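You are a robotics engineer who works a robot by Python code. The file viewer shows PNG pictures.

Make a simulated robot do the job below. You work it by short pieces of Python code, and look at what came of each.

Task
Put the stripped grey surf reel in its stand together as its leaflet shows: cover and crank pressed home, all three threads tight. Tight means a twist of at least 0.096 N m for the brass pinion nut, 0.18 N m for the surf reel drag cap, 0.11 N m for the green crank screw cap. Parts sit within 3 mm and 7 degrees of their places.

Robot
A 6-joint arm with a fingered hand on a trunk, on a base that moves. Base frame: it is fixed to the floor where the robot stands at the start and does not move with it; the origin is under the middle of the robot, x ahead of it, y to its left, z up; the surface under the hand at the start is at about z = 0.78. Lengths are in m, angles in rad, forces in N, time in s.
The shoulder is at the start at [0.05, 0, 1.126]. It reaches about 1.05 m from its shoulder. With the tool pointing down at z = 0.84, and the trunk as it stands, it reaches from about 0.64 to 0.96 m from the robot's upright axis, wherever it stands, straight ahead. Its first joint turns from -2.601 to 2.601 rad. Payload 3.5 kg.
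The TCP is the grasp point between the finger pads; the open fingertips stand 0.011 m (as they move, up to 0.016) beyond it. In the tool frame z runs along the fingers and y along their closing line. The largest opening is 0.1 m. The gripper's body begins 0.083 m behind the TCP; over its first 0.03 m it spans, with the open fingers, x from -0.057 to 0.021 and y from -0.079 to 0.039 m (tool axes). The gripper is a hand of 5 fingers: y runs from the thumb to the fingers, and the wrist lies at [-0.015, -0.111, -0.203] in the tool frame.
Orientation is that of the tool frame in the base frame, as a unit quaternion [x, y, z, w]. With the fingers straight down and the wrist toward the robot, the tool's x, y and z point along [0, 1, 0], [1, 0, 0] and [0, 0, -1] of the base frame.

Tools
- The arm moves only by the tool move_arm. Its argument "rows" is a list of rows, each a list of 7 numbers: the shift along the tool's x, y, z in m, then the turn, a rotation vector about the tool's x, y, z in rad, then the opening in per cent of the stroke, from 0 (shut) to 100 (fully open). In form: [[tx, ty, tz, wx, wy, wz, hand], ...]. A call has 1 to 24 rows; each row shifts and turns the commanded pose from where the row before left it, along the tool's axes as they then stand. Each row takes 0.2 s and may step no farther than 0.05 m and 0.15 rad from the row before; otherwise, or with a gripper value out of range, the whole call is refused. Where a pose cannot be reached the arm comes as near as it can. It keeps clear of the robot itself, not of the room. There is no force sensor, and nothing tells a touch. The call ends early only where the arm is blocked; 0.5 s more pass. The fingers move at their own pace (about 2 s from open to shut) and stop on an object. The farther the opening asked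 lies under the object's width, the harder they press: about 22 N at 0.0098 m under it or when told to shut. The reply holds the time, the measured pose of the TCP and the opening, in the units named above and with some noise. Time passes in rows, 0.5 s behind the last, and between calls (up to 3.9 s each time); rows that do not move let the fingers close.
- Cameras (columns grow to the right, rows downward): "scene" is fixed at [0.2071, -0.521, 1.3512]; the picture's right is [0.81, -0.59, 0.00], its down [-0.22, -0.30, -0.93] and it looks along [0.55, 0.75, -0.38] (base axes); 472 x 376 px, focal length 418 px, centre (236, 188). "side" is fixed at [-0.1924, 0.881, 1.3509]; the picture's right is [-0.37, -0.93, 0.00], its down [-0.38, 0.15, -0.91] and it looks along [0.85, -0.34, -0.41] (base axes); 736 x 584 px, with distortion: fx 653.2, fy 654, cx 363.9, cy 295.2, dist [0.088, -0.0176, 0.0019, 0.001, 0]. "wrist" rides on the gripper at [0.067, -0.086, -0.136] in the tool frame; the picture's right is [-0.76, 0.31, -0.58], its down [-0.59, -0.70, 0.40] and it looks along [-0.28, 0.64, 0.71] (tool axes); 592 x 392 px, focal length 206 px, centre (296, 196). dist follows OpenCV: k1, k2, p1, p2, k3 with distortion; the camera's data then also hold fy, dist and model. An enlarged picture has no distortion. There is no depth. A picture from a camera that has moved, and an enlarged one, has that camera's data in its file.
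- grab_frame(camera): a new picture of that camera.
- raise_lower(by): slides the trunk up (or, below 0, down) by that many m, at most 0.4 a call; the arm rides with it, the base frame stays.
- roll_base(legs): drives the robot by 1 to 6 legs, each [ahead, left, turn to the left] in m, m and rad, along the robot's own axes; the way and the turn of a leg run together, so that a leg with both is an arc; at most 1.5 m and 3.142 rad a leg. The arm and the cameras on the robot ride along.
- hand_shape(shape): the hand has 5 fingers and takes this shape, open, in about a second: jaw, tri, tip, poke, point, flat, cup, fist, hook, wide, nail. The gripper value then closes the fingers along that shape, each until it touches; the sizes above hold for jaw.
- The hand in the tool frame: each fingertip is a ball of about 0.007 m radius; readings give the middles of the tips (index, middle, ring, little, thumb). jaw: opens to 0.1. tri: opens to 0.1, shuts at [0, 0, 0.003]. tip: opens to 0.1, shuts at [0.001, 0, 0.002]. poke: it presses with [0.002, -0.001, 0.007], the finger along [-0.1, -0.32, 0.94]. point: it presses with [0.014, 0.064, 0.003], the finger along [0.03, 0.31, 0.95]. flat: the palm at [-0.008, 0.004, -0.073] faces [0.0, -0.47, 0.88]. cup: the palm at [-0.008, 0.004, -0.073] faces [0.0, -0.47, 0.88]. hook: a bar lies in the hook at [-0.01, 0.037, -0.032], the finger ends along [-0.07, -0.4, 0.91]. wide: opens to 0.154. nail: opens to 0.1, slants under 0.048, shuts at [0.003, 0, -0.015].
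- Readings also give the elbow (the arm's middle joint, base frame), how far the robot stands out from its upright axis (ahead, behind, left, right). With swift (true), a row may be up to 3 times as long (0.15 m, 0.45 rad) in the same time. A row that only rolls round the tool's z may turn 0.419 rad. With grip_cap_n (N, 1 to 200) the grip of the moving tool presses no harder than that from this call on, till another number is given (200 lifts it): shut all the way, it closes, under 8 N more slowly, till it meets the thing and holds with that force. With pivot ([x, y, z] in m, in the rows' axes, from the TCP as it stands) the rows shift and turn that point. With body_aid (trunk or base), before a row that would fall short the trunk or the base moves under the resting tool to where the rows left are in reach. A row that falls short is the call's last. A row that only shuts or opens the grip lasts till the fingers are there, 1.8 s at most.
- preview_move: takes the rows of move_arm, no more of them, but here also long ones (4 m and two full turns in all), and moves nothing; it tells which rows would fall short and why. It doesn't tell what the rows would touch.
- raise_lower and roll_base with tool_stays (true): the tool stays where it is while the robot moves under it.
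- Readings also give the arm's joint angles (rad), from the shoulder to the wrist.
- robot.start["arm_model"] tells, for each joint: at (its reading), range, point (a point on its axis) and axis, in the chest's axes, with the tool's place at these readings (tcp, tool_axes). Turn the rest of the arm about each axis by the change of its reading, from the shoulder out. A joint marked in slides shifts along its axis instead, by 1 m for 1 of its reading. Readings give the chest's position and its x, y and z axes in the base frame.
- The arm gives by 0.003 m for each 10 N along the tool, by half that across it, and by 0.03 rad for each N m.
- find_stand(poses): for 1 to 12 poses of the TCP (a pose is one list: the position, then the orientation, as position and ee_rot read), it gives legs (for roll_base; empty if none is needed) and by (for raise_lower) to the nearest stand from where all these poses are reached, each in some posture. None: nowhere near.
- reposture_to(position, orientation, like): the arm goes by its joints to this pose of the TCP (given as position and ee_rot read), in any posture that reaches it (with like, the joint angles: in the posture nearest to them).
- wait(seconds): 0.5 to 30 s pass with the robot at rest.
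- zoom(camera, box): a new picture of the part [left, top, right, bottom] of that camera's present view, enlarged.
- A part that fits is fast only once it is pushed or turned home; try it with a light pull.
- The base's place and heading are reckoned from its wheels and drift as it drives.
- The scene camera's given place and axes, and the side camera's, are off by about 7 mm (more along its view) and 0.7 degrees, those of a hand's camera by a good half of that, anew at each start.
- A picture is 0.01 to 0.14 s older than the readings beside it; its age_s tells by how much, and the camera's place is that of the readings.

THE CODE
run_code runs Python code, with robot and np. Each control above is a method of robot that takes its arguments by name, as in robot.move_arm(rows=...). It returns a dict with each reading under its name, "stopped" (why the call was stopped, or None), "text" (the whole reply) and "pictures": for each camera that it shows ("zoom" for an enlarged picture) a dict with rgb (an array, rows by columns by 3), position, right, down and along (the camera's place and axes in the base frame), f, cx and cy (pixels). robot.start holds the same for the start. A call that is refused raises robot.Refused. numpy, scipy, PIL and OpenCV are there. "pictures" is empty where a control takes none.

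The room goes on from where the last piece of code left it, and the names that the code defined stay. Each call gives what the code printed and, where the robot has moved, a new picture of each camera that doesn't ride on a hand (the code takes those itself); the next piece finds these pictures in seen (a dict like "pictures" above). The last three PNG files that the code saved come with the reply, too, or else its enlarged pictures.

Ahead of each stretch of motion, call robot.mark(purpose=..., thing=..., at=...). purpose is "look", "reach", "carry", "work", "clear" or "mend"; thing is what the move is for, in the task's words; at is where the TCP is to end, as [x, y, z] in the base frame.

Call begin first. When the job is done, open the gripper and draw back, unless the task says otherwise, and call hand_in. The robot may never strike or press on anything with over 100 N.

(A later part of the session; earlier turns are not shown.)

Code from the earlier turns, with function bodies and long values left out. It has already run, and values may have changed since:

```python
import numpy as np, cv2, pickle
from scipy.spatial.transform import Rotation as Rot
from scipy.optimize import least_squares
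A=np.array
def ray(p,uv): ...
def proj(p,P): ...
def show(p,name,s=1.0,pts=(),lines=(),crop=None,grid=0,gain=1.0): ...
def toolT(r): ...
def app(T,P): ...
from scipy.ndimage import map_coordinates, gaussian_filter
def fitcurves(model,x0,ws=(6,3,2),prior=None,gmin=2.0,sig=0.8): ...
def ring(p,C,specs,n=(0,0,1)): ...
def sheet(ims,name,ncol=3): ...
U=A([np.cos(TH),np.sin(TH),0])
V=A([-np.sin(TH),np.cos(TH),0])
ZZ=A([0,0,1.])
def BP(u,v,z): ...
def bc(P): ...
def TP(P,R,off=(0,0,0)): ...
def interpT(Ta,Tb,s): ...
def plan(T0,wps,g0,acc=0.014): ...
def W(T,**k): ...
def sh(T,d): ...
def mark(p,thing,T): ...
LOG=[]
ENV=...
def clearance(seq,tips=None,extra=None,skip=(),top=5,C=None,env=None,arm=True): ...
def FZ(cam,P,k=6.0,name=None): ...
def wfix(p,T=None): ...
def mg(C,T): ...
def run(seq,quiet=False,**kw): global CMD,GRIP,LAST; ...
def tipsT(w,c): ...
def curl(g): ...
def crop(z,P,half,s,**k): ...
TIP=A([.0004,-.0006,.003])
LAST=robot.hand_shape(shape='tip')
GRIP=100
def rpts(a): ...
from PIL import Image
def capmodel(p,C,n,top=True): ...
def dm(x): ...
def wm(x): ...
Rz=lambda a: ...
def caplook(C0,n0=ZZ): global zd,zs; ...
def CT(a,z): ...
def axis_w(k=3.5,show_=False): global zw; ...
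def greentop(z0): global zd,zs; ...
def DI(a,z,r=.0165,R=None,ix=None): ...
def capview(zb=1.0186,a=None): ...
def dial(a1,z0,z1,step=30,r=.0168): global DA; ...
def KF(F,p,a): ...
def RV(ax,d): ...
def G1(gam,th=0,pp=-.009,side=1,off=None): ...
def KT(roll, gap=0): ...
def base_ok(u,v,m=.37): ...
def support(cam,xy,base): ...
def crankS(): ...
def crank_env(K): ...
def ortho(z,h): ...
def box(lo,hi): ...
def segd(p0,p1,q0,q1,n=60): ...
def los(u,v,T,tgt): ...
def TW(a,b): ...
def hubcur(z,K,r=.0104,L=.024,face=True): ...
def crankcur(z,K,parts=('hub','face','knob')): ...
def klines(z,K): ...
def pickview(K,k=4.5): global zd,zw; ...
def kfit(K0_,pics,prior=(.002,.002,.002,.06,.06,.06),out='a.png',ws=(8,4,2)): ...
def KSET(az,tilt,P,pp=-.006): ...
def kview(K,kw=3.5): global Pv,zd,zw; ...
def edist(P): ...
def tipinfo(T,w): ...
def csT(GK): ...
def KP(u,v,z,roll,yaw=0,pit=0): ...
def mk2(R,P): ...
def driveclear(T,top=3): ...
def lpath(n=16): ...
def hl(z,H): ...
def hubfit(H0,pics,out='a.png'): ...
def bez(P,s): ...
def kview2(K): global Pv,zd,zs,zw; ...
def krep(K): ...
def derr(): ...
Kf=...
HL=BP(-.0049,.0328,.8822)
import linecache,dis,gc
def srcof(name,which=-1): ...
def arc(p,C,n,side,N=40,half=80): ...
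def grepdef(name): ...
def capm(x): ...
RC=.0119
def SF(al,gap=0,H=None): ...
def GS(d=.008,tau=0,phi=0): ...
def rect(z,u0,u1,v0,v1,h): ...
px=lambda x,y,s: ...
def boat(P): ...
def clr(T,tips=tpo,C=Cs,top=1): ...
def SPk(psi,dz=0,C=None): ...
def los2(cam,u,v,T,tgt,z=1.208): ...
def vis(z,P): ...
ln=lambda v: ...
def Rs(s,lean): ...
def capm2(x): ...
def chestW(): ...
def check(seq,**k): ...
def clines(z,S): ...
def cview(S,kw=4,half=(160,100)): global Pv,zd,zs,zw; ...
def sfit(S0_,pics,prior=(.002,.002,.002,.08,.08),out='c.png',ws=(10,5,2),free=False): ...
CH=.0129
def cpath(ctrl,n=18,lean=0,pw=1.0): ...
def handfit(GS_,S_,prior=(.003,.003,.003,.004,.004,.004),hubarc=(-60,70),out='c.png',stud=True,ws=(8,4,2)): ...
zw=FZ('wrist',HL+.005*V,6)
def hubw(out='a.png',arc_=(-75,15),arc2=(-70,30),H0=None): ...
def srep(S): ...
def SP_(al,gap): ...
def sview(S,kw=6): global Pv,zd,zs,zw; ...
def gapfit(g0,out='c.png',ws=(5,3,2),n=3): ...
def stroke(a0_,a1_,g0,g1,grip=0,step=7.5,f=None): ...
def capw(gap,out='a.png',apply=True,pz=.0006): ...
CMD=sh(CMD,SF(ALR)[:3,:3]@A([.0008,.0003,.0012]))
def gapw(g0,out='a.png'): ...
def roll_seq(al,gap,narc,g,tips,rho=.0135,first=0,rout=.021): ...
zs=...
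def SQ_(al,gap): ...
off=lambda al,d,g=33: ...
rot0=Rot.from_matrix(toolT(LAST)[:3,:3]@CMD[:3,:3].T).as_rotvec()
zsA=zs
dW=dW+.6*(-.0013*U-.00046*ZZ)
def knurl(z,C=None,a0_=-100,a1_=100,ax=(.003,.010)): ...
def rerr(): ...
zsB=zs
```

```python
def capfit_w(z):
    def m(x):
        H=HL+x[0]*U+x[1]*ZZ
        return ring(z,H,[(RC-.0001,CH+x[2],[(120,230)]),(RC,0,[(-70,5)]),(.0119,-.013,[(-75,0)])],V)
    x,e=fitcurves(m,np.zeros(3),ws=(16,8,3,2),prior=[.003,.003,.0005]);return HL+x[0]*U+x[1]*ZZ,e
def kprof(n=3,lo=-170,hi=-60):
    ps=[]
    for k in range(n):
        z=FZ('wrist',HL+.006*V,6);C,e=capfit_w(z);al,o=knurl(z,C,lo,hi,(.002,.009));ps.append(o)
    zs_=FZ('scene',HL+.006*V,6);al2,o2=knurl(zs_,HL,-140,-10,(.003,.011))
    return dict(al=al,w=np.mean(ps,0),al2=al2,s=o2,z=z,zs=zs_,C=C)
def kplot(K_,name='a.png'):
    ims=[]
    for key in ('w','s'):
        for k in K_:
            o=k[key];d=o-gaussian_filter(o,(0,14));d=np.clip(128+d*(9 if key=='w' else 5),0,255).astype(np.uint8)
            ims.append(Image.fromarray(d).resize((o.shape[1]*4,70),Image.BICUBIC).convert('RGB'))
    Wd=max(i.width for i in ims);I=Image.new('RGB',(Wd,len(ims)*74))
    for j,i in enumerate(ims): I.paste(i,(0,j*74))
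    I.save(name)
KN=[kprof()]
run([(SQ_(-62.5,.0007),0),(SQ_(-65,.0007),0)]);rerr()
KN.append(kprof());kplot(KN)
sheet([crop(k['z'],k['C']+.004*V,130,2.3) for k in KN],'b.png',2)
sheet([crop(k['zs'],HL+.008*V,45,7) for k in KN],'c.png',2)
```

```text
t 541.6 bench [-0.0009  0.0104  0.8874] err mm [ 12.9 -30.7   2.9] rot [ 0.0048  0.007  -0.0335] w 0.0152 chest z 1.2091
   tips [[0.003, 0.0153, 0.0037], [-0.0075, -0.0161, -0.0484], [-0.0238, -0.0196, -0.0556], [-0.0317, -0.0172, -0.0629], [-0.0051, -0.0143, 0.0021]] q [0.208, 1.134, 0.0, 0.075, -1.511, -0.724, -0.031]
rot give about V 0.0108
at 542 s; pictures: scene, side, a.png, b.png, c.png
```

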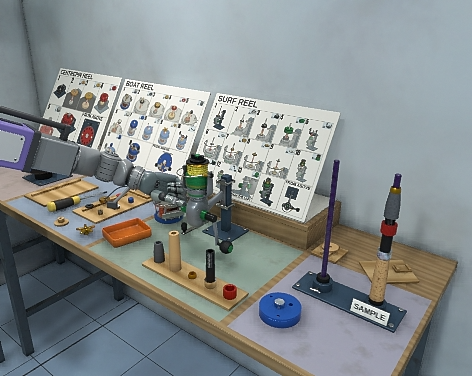

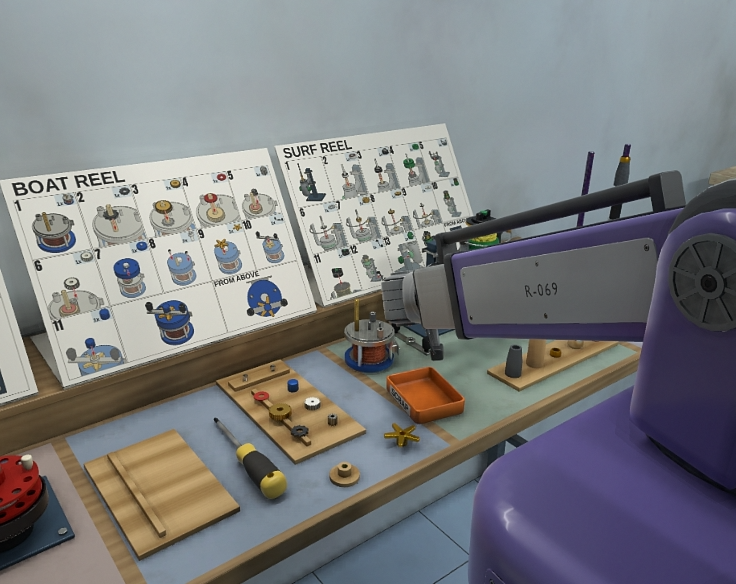

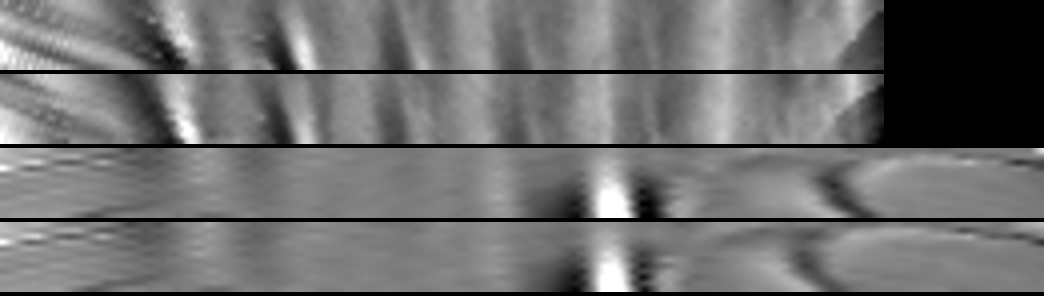

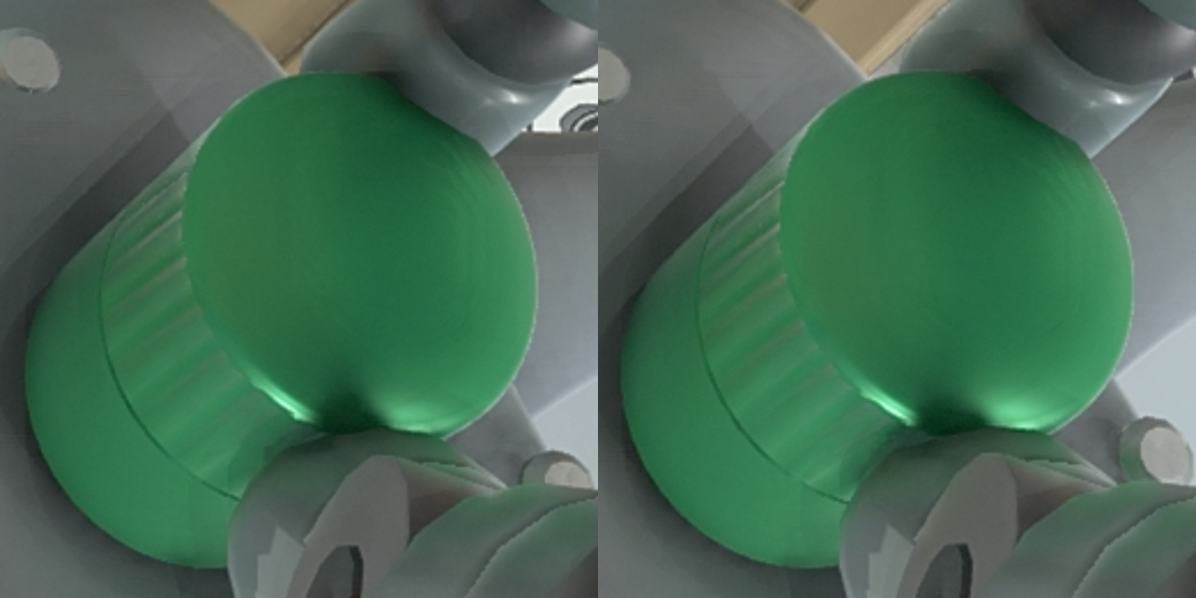

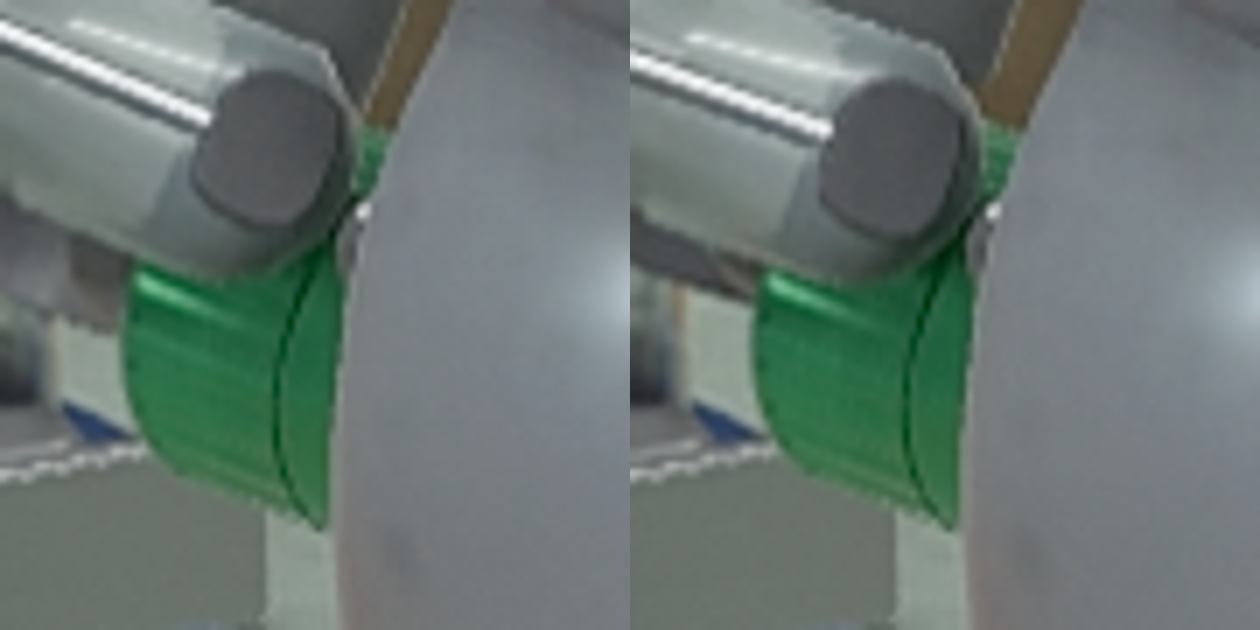

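```python
import cv2
BOXES=[[x0,y0,x0+148,y0+98] for x0 in (0,148,296,444) for y0 in (0,98,196,294)]
def snapw(): 
    return [wfix(robot.zoom(camera='wrist',box=b)['pictures']['zoom']) for b in BOXES]
WA=snapw();WAf=wfix(robot.grab_frame(camera='wrist')['pictures']['wrist']);rA=LAST;TA_=CMD.copy()
run([(CMD.copy(),34),(CMD.copy(),34)]);rerr()
WB=snapw();rB=LAST
print(A(rB['joint angles'])-A(rA['joint angles']))
KN.append(kprof());kplot(KN)
show(WAf,'b.png',2,gain=1.3)
```

```text
t 543.5 bench [-0.0018  0.0119  0.8881] err mm [ 11.6 -29.5   3.6] rot [ 0.0093  0.0012 -0.0348] w 0.0298 chest z 1.2075
   tips [[0.0004, 0.0231, 0.0036], [-0.0087, -0.0121, -0.0325], [-0.0241, -0.0166, -0.0408], [-0.0326, -0.0153, -0.0492], [-0.0004, -0.0249, 0.003]] q [0.206, 1.131, 0.0, 0.075, -1.518, -0.726, -0.017]
rot give about V 0.0041
[-0.002 -0.003  0.     0.    -0.007 -0.002  0.014]
at 544 s; pictures: scene, side, a.png, b.png
```

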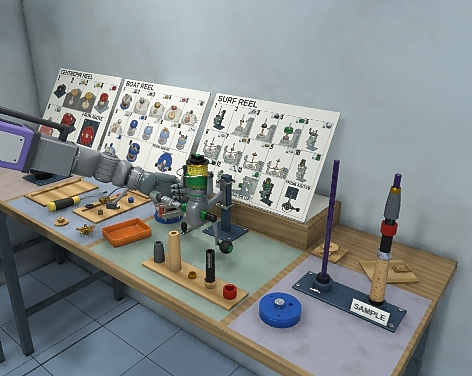

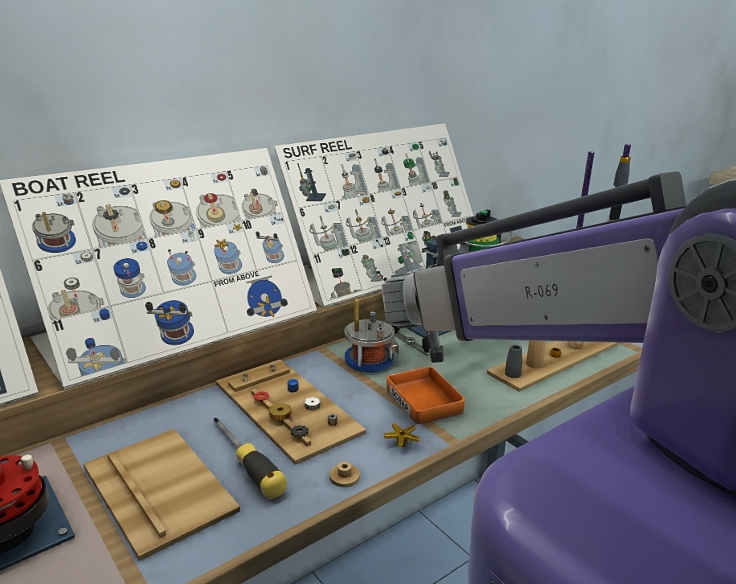

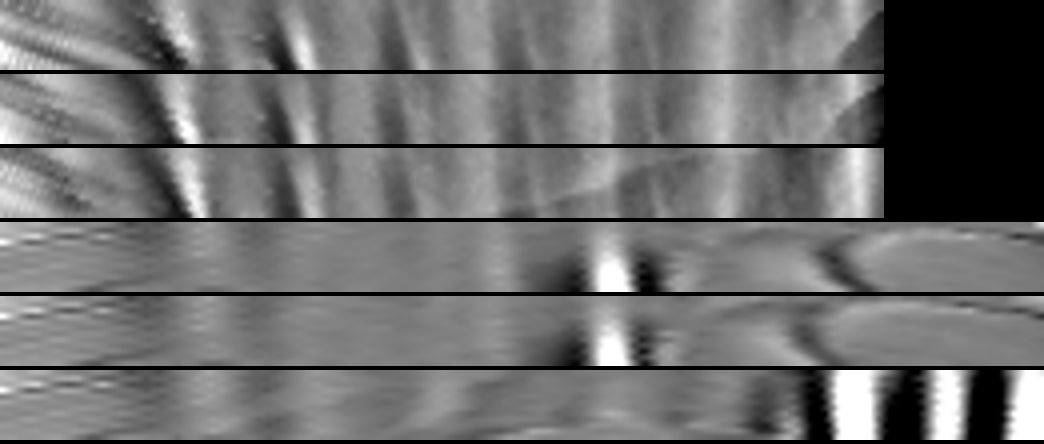

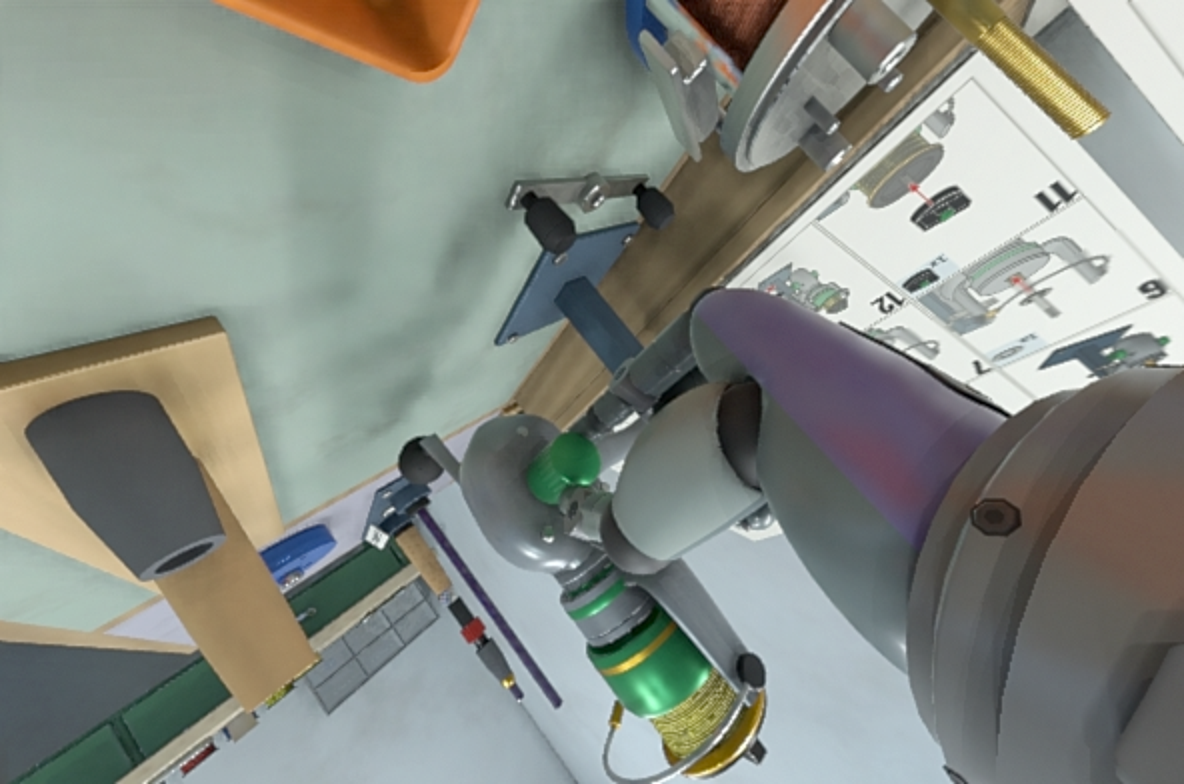

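```python
EK=[f for k,f in ENV.items() if k not in('wall',)]
def depth(o,d):
    t=np.full(len(d),.01);ob=bc(o);db=np.c_[d@U,d@V,d[:,2]]
    for i in range(60):
        P=ob+db*t[:,None];s=np.min([f(P) for f in EK],0);t=np.minimum(t+np.maximum(s,0)*.9,2.0)
    return t
PA=[];NB=[]
for za,zb in zip(WA,WB):
    ga=cv2.cvtColor(za['rgb'],cv2.COLOR_RGB2GRAY);gb=cv2.cvtColor(zb['rgb'],cv2.COLOR_RGB2GRAY)
    ga=cv2.GaussianBlur(ga,(0,0),1);gb=cv2.GaussianBlur(gb,(0,0),1)
    p=cv2.goodFeaturesToTrack(ga,60,.05,15,blockSize=7)
    if p is None: continue
    q,st,er=cv2.calcOpticalFlowPyrLK(ga,gb,p,None,winSize=(25,25),maxLevel=3);p2,st2,_=cv2.calcOpticalFlowPyrLK(gb,ga,q,None,winSize=(25,25),maxLevel=3)
    ok=(st[:,0]==1)&(np.linalg.norm(p2-p,axis=2)[:,0]<.2)&(np.linalg.norm(q-p,axis=2)[:,0]>.8)
    for a,b in zip(p[ok,0],q[ok,0]):
        o,d=ray(za,a.astype(float));PA.append(d);NB.append(ray(zb,b.astype(float))[1])
PA=A(PA);NB=A(NB);o=WA[0]['position'];t=depth(o,PA);X=o+PA*t[:,None];print(len(t),np.percentile(t,[10,50,90]))
Pt=TA_[:3,3]
def res(x):
    R=Rot.from_rotvec(x[3:]).as_matrix();oc=Pt+x[:3]+R@(o-Pt);d=X-oc;d/=np.linalg.norm(d,axis=1)[:,None]
    return ((NB@R.T)-d).ravel()*824
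so=least_squares(res,np.zeros(6),loss='cauchy',f_scale=.4,x_scale=1e-3);x=so.x
print('hand moved u,v,z mm',np.round([x[:3]@U*1e3,x[:3]@V*1e3,x[2]*1e3],2),'rot about U,V,Z',np.round([x[3:]@U,x[3:]@V,x[5]],4),'median res px',np.median(np.abs(so.fun)).round(2))
print('torque N m',-x[3:]@V/.03)
```

```text
318 [0.176  0.2924 2.    ]
hand moved u,v,z mm [-1.85  0.91 -1.16] rot about U,V,Z [ 0.0023 -0.0096 -0.0021] median res px 0.12
torque N m 0.3208064036328108
at 544 s; pictures: none, as the robot has not moved
```

```python
C2=chestW();T0=CMD.copy()
T1=sh(T0,.028*V-.004*U+.004*ZZ)
Tend=TP(BP(-.02,.20,1.06),RV(ZZ,25)@T0[:3,:3],TIP)
for yaw,P in ((15,(-.03,.17,1.03)),(25,(-.02,.2,1.04)),(35,(0,.2,1.05))):
    Tend=TP(BP(*P),RV(ZZ,yaw)@T0[:3,:3],TIP)
    sq=plan(T0,[W(T1,g=36,v=.018,b=.014),W(interpT(T1,Tend,.45),g=45,v=.04),W(Tend,g=100,v=.04)],GRIP)
    print(yaw,[round(float(mg(C2,T)),2) for T,g in sq],[round(g) for T,g in sq])
    check(sq[1:],tips=tipsT(.04,curl(36)),top=5);print(clearance(sq[-5:],tips=tipsT(.1,curl(36)),C=C2,top=2))
```

```text
15 [0.36, 0.31, 0.19, 0.05, -0.07, -0.17, -0.23, -0.26] [36, 36, 44, 45, 45, 72, 92, 100]
7 rows; margin -0.26 dq max [0.03 0.05 0.   0.03 0.05 0.02 0.08] end q [ 0.01  1.36  0.   -0.05 -1.26 -0.71 -0.38]
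  clear [('palm', 'boat', 30.8, 0), ('index', 'hubs', 31.6, 0), ('index', 'boat', 33.5, 0), ('thumb', 'hubs', 37.5, 0), ('index', 'body', 39.2, 0)]
[('index', 'boat', 70.0, 0), ('thumb', 'rotor', 72.1, 0)]
25 [0.36, 0.31, 0.2, 0.06, -0.07, -0.19, -0.28, -0.34, -0.36] [36, 36, 41, 45, 45, 54, 79, 94, 100]
8 rows; margin -0.36 dq max [0.03 0.05 0.   0.03 0.07 0.04 0.1 ] end q [-0.    1.38  0.   -0.07 -1.21 -0.56 -0.49]
  clear [('palm', 'boat', 30.3, 0), ('index', 'hubs', 30.6, 0), ('index', 'boat', 32.4, 0), ('thumb', 'hubs', 35.7, 0), ('index', 'body', 38.1, 0)]
[('index', 'boat', 69.0, 0), ('thumb', 'rotor', 84.1, 0)]
35 [0.36, 0.31, 0.18, 0.03, -0.1, -0.22, -0.31, -0.36, -0.38] [36, 36, 41, 45, 45, 55, 78, 94, 100]
8 rows; margin -0.38 dq max [0.02 0.05 0.   0.03 0.14 0.08 0.18] end q [ 0.07  1.4   0.   -0.08 -0.98 -0.35 -0.79]
  clear [('palm', 'boat', 30.2, 0), ('index', 'hubs', 31.7, 0), ('index', 'boat', 32.9, 0), ('thumb', 'hubs', 36.4, 0), ('index', 'body', 39.2, 0)]
[('index', 'boat', 66.1, 0), ('thumb', 'rotor', 75.0, 0)]
at 544 s; pictures: none, as the robot has not moved
```

```python
T1=sh(T0,.028*V+.004*ZZ)
for al,P in ((-35,(.02,.19,1.02)),(-30,(.03,.2,1.03)),(-25,(.04,.2,1.04))):
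    Tend=TP(BP(*P),SP_(al,0)[:3,:3],TIP)
    sq=plan(T0,[W(T1,g=36,v=.018,b=.014),W(interpT(T1,Tend,.45),g=45,v=.04),W(Tend,g=100,v=.04)],GRIP)
    print(al,[round(float(mg(C2,T)),2) for T,g in sq],[round(g) for T,g in sq])
    check(sq[1:],tips=tipsT(.04,curl(36)),top=5);print(clearance(sq[-4:],tips=tipsT(.1,curl(36)),C=C2,top=2))
```

```text
-35 [0.36, 0.34, 0.33, 0.34, 0.37, 0.42, 0.47, 0.48] [36, 36, 44, 45, 45, 72, 93, 100]
7 rows; margin 0.33 dq max [0.05 0.07 0.   0.01 0.14 0.12 0.2 ] end q [-0.08  1.45  0.    0.1  -0.98 -1.3  -0.86]
  clear [('palm', 'boat', 27.1, 0), ('index', 'boat', 30.4, 0), ('index', 'hubs', 34.0, 0), ('thumb', 'hubs', 36.8, 0), ('middle', 'boat', 40.1, 0)]
[('index', 'boat', 46.9, 0), ('middle', 'boat', 60.9, 0)]
-30 [0.37, 0.35, 0.34, 0.35, 0.39, 0.45, 0.51, 0.39, 0.32] [36, 36, 41, 45, 45, 54, 79, 94, 100]
8 rows; margin 0.32 dq max [0.05 0.07 0.   0.01 0.13 0.12 0.19] end q [-0.09  1.48  0.    0.12 -0.95 -1.37 -0.95]
  clear [('palm', 'boat', 27.4, 0), ('index', 'boat', 30.2, 0), ('index', 'hubs', 32.1, 0), ('thumb', 'hubs', 34.6, 0), ('middle', 'boat', 38.5, 2)]
[('index', 'boat', 50.3, 0), ('middle', 'boat', 70.0, 0)]
-25 [0.36, 0.35, 0.35, 0.38, 0.43, 0.51, 0.38, 0.21, 0.16] [36, 36, 42, 45, 45, 56, 80, 94, 100]
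8 rows; margin 0.16 dq max [0.04 0.07 0.   0.02 0.15 0.12 0.21] end q [-0.09  1.5   0.    0.14 -0.93 -1.43 -1.04]
  clear [('palm', 'boat', 26.7, 0), ('index', 'boat', 29.6, 0), ('index', 'hubs', 35.7, 0), ('thumb', 'hubs', 38.3, 0), ('middle', 'boat', 38.7, 2)]
[('index', 'boat', 52.9, 0), ('middle', 'boat', 72.9, 0)]
at 544 s; pictures: none, as the robot has not moved
```

```python
Tend=TP(BP(.025,.19,1.04),SP_(-35,0)[:3,:3],TIP)
sq=plan(T0,[W(T1,g=36,v=.016,b=.014),W(interpT(T1,Tend,.45),g=45,v=.036),W(Tend,g=100,v=.036)],GRIP)
check(sq[1:],tips=tipsT(.04,curl(36)),top=3)
mark('clear','green crank screw cap',Tend)
run(sq+[(Tend,100)])
Pr=BP(0,-.01,.925);zs=FZ('scene',Pr,3);zd=FZ('side',Pr,3.5);zw=FZ('wrist',Pr,1.3)
show(zs,'a.png',2.4,gain=1.3);show(zd,'b.png',1.5,gain=1.3);show(zw,'c.png',2,gain=1.3)
```

```text
8 rows; margin 0.33 dq max [0.04 0.06 0.   0.01 0.12 0.1  0.18] end q [-0.08  1.49  0.    0.1  -0.98 -1.31 -0.89]
  clear [('palm', 'boat', 28.0, 0), ('index', 'boat', 30.5, 0), ('index', 'hubs', 31.2, 0)]
t 546.0 bench [0.0363 0.1605 1.0425] err mm [ 18.8 -28.3   2.5] rot [ 0.0009  0.0021 -0.0339] w 0.0988 chest z 1.2075
   tips [[-0.0004, 0.0542, -0.0005], [-0.0087, -0.0121, -0.0325], [-0.0241, -0.0166, -0.0408], [-0.0326, -0.0153, -0.0492], [0.0, -0.0566, 0.0023]] q [-0.082, 1.485, 0.0, 0.099, -0.984, -1.316, -0.885]
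at 546 s; pictures: scene, side, a.png, b.png, c.png
```

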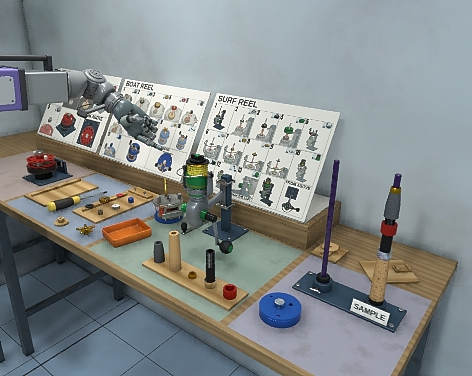

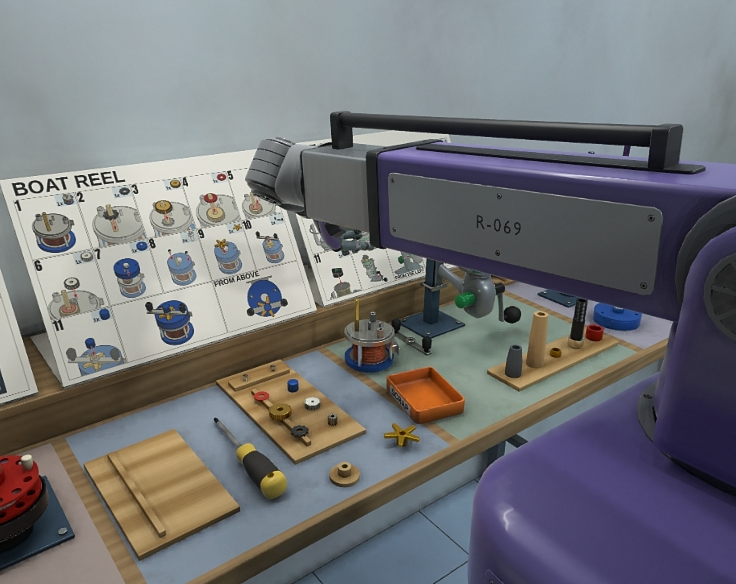

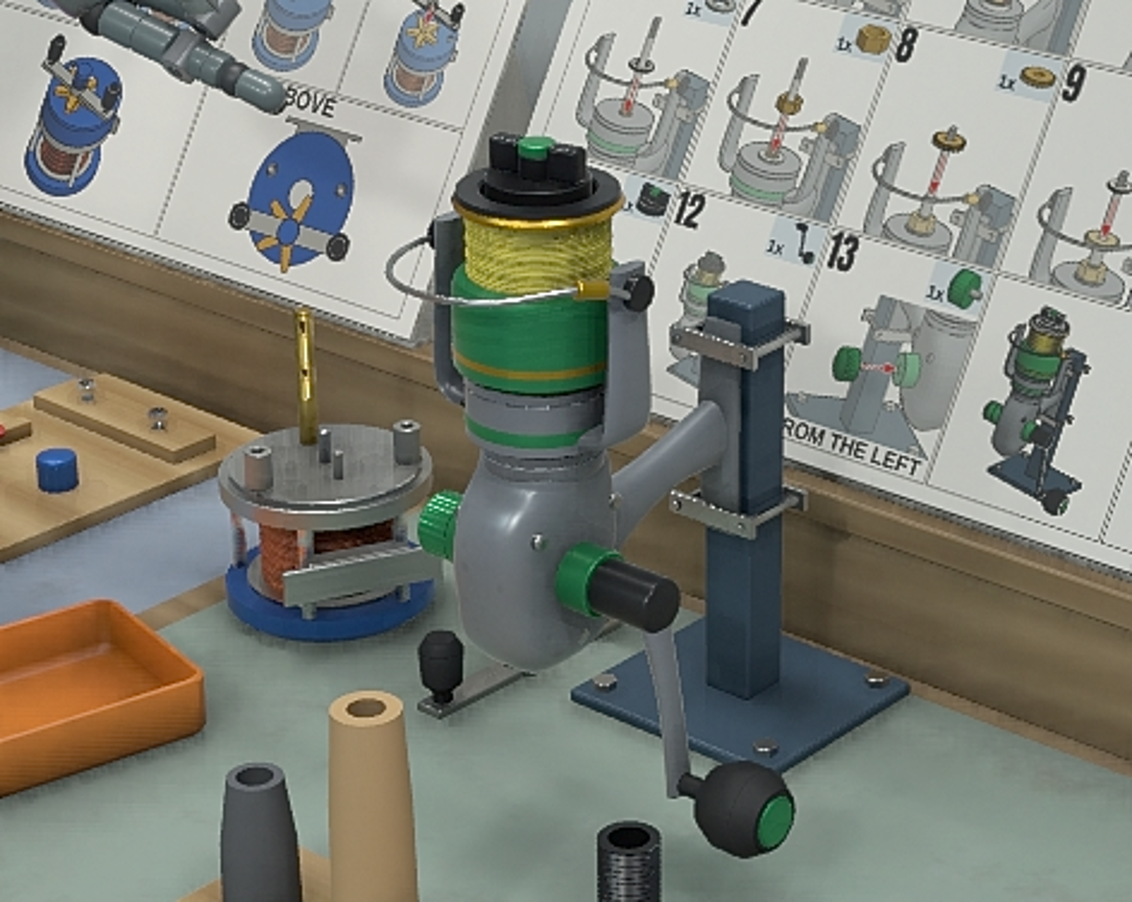

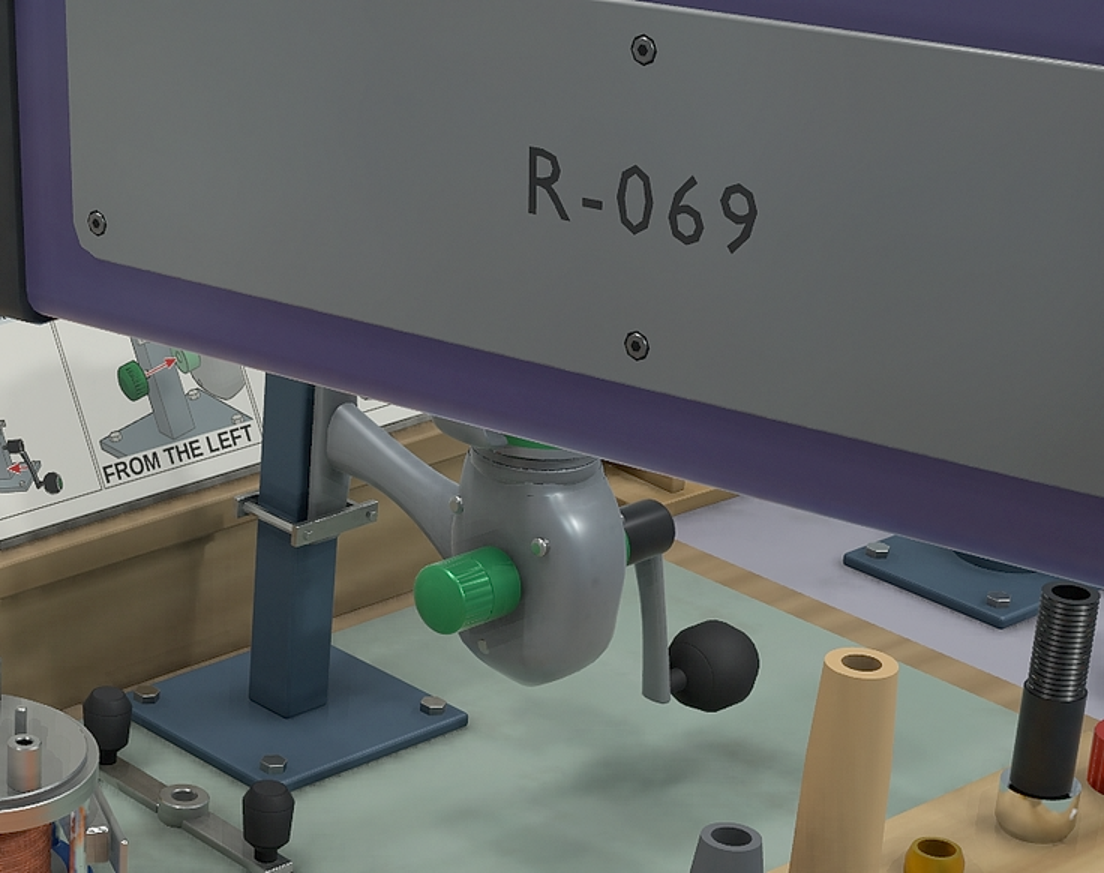

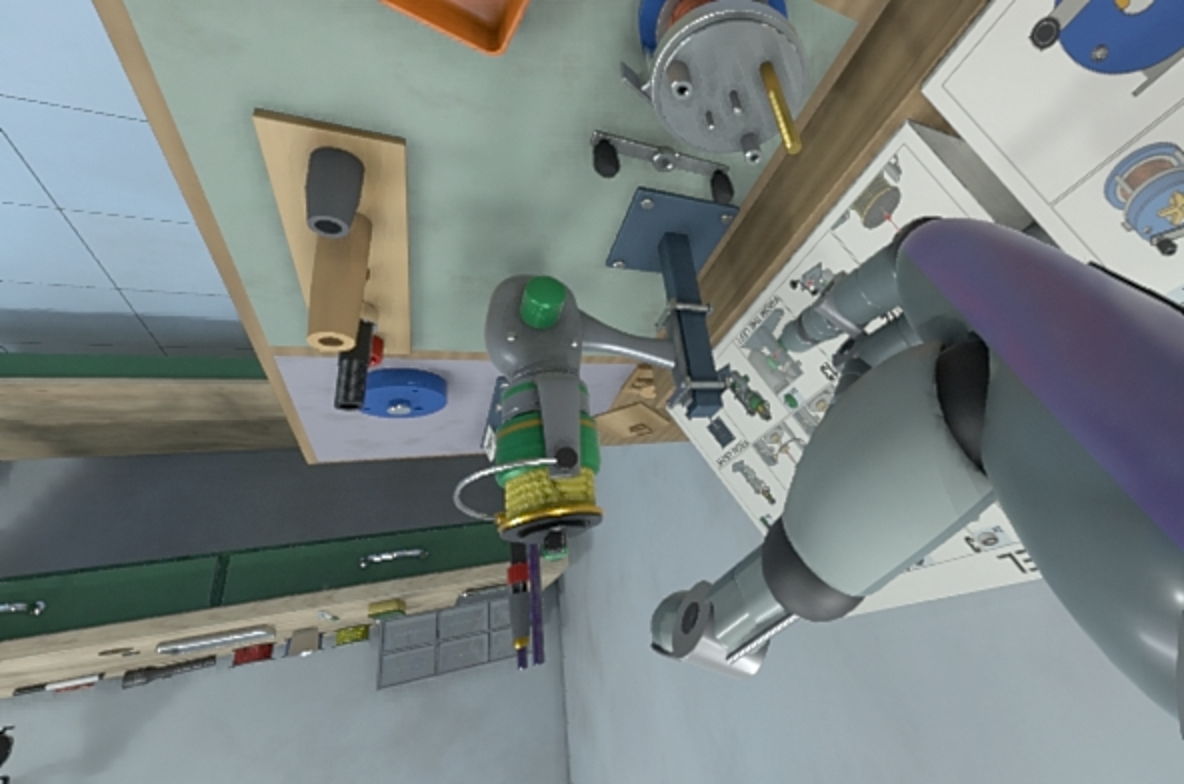

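```python
Pv=app(KT(90,0),A([.03,-.025,0]));zs=FZ('scene',Pv,6);zd=FZ('side',Pv,6)
Kf4=kfit(Kf,[(zd,['knob']),(zs,['hubback','knob','stem'])],prior=(.001,.002,.001,.03,.1,.03),out=None,ws=(8,4,2));krep(Kf4)
gapfit(.0007,out=None,ws=(3,2))
for nm in ('rpts','greentop','spoolfit'): print(grepdef(nm)[-1][1])
zr=FZ('scene',BP(0,0,.99),6);zl=FZ('side',HL,6)
R_=rpts(180);R_=list(R_.values()) if isinstance(R_,dict) else R_
sheet([crop(zr,BP(0,0,.99),175,2,pts=[proj(zr,p) for p in R_]),crop(zl,HL+.005*V,88,4)],'a.png',2)
now=robot.grab_frame(camera='scene')['pictures']['scene']
sheet([show(robot.start['pictures']['scene'],None,2.2,crop=[0,120,472,376],gain=1.2),show(now,None,2.2,crop=[0,120,472,376],gain=1.2)],'b.png',1)
```

```text
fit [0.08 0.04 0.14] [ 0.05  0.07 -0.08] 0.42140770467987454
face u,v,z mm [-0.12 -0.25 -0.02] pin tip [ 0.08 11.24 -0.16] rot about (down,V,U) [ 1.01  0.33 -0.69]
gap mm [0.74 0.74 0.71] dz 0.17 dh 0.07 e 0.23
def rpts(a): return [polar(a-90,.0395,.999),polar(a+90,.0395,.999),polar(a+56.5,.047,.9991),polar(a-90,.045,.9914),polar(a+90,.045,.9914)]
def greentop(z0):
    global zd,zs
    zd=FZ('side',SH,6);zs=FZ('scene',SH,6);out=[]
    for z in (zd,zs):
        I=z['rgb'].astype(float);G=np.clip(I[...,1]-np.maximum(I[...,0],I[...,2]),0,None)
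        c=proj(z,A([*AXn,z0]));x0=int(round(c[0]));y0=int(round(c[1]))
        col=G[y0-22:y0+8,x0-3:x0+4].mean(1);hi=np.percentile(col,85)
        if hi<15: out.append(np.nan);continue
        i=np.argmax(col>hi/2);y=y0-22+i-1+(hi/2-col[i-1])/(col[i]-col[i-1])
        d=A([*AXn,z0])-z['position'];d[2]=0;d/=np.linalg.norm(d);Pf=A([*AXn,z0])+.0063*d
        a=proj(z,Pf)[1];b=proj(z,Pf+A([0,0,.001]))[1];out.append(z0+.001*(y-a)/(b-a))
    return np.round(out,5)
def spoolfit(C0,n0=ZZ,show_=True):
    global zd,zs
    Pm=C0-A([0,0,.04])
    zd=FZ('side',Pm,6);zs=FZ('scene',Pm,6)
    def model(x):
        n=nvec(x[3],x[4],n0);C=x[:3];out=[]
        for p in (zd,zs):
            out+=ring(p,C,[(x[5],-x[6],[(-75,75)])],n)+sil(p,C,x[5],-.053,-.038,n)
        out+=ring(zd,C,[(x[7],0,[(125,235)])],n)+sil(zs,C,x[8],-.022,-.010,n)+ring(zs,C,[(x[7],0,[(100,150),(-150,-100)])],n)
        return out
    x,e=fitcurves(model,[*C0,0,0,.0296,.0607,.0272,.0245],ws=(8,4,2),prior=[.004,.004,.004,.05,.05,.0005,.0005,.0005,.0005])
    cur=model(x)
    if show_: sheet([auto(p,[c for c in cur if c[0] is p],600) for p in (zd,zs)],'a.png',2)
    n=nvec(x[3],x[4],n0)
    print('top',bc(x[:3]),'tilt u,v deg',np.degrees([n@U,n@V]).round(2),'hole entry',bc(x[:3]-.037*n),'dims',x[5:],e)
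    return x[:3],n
at 546 s; pictures: a.png, b.png
```

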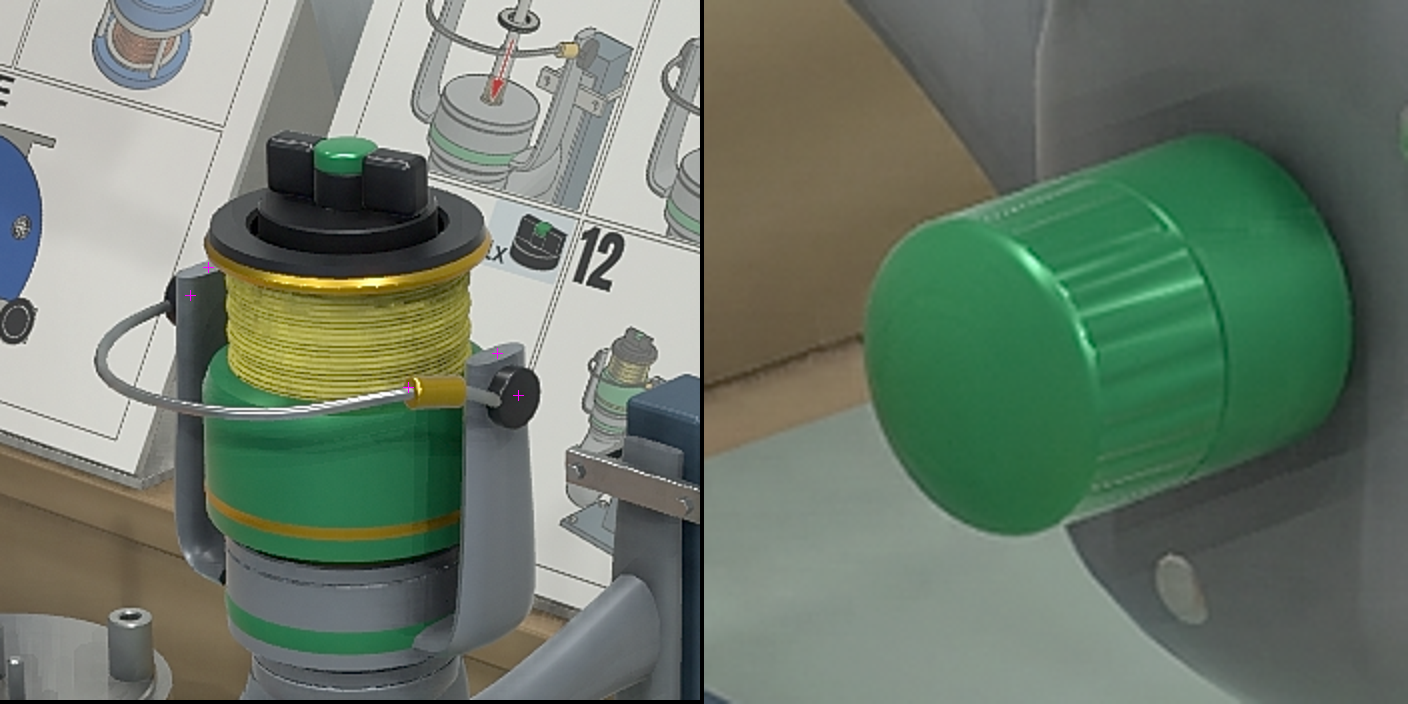

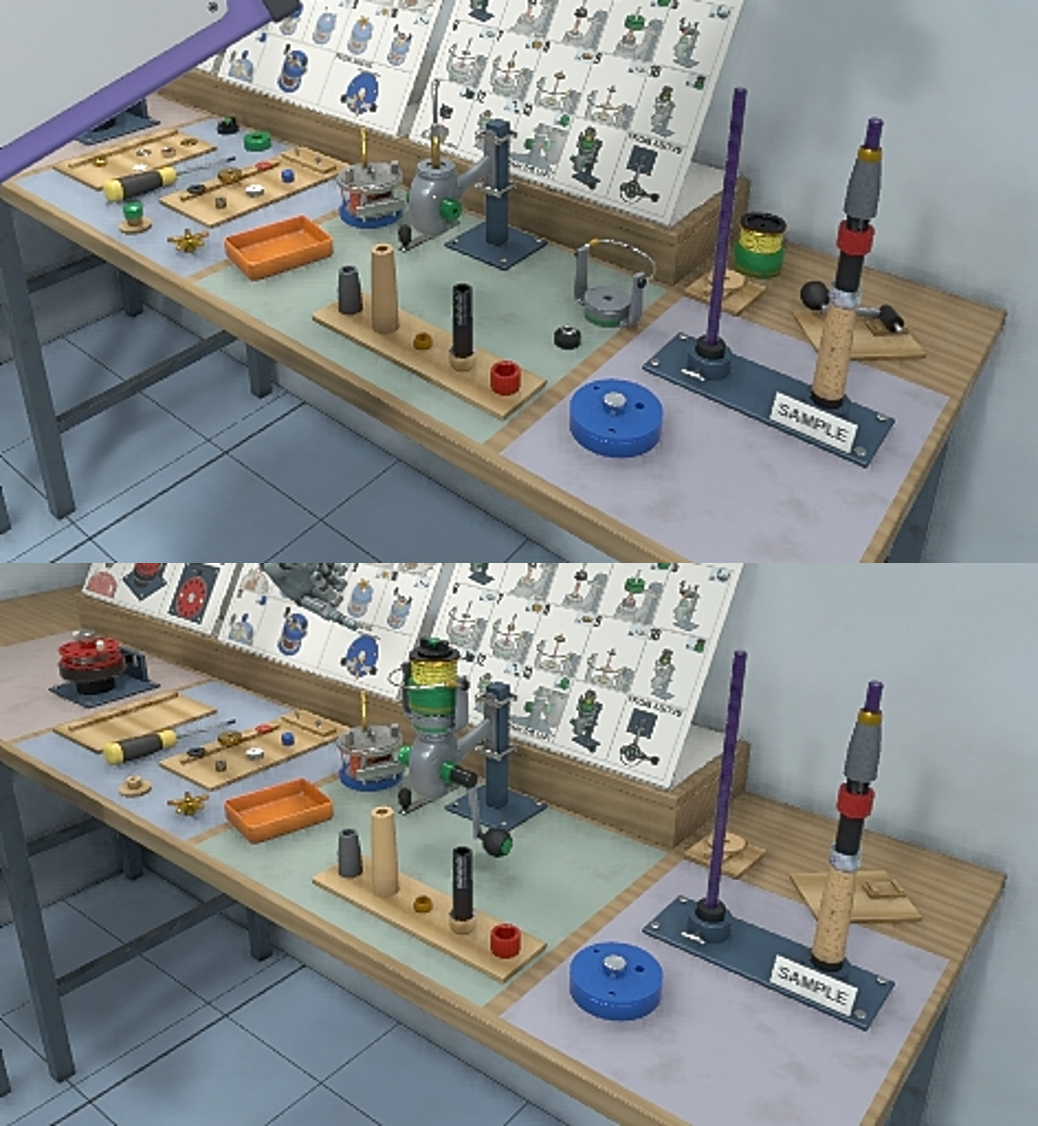

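Request:
hand_in()

```text
Handed in.
```

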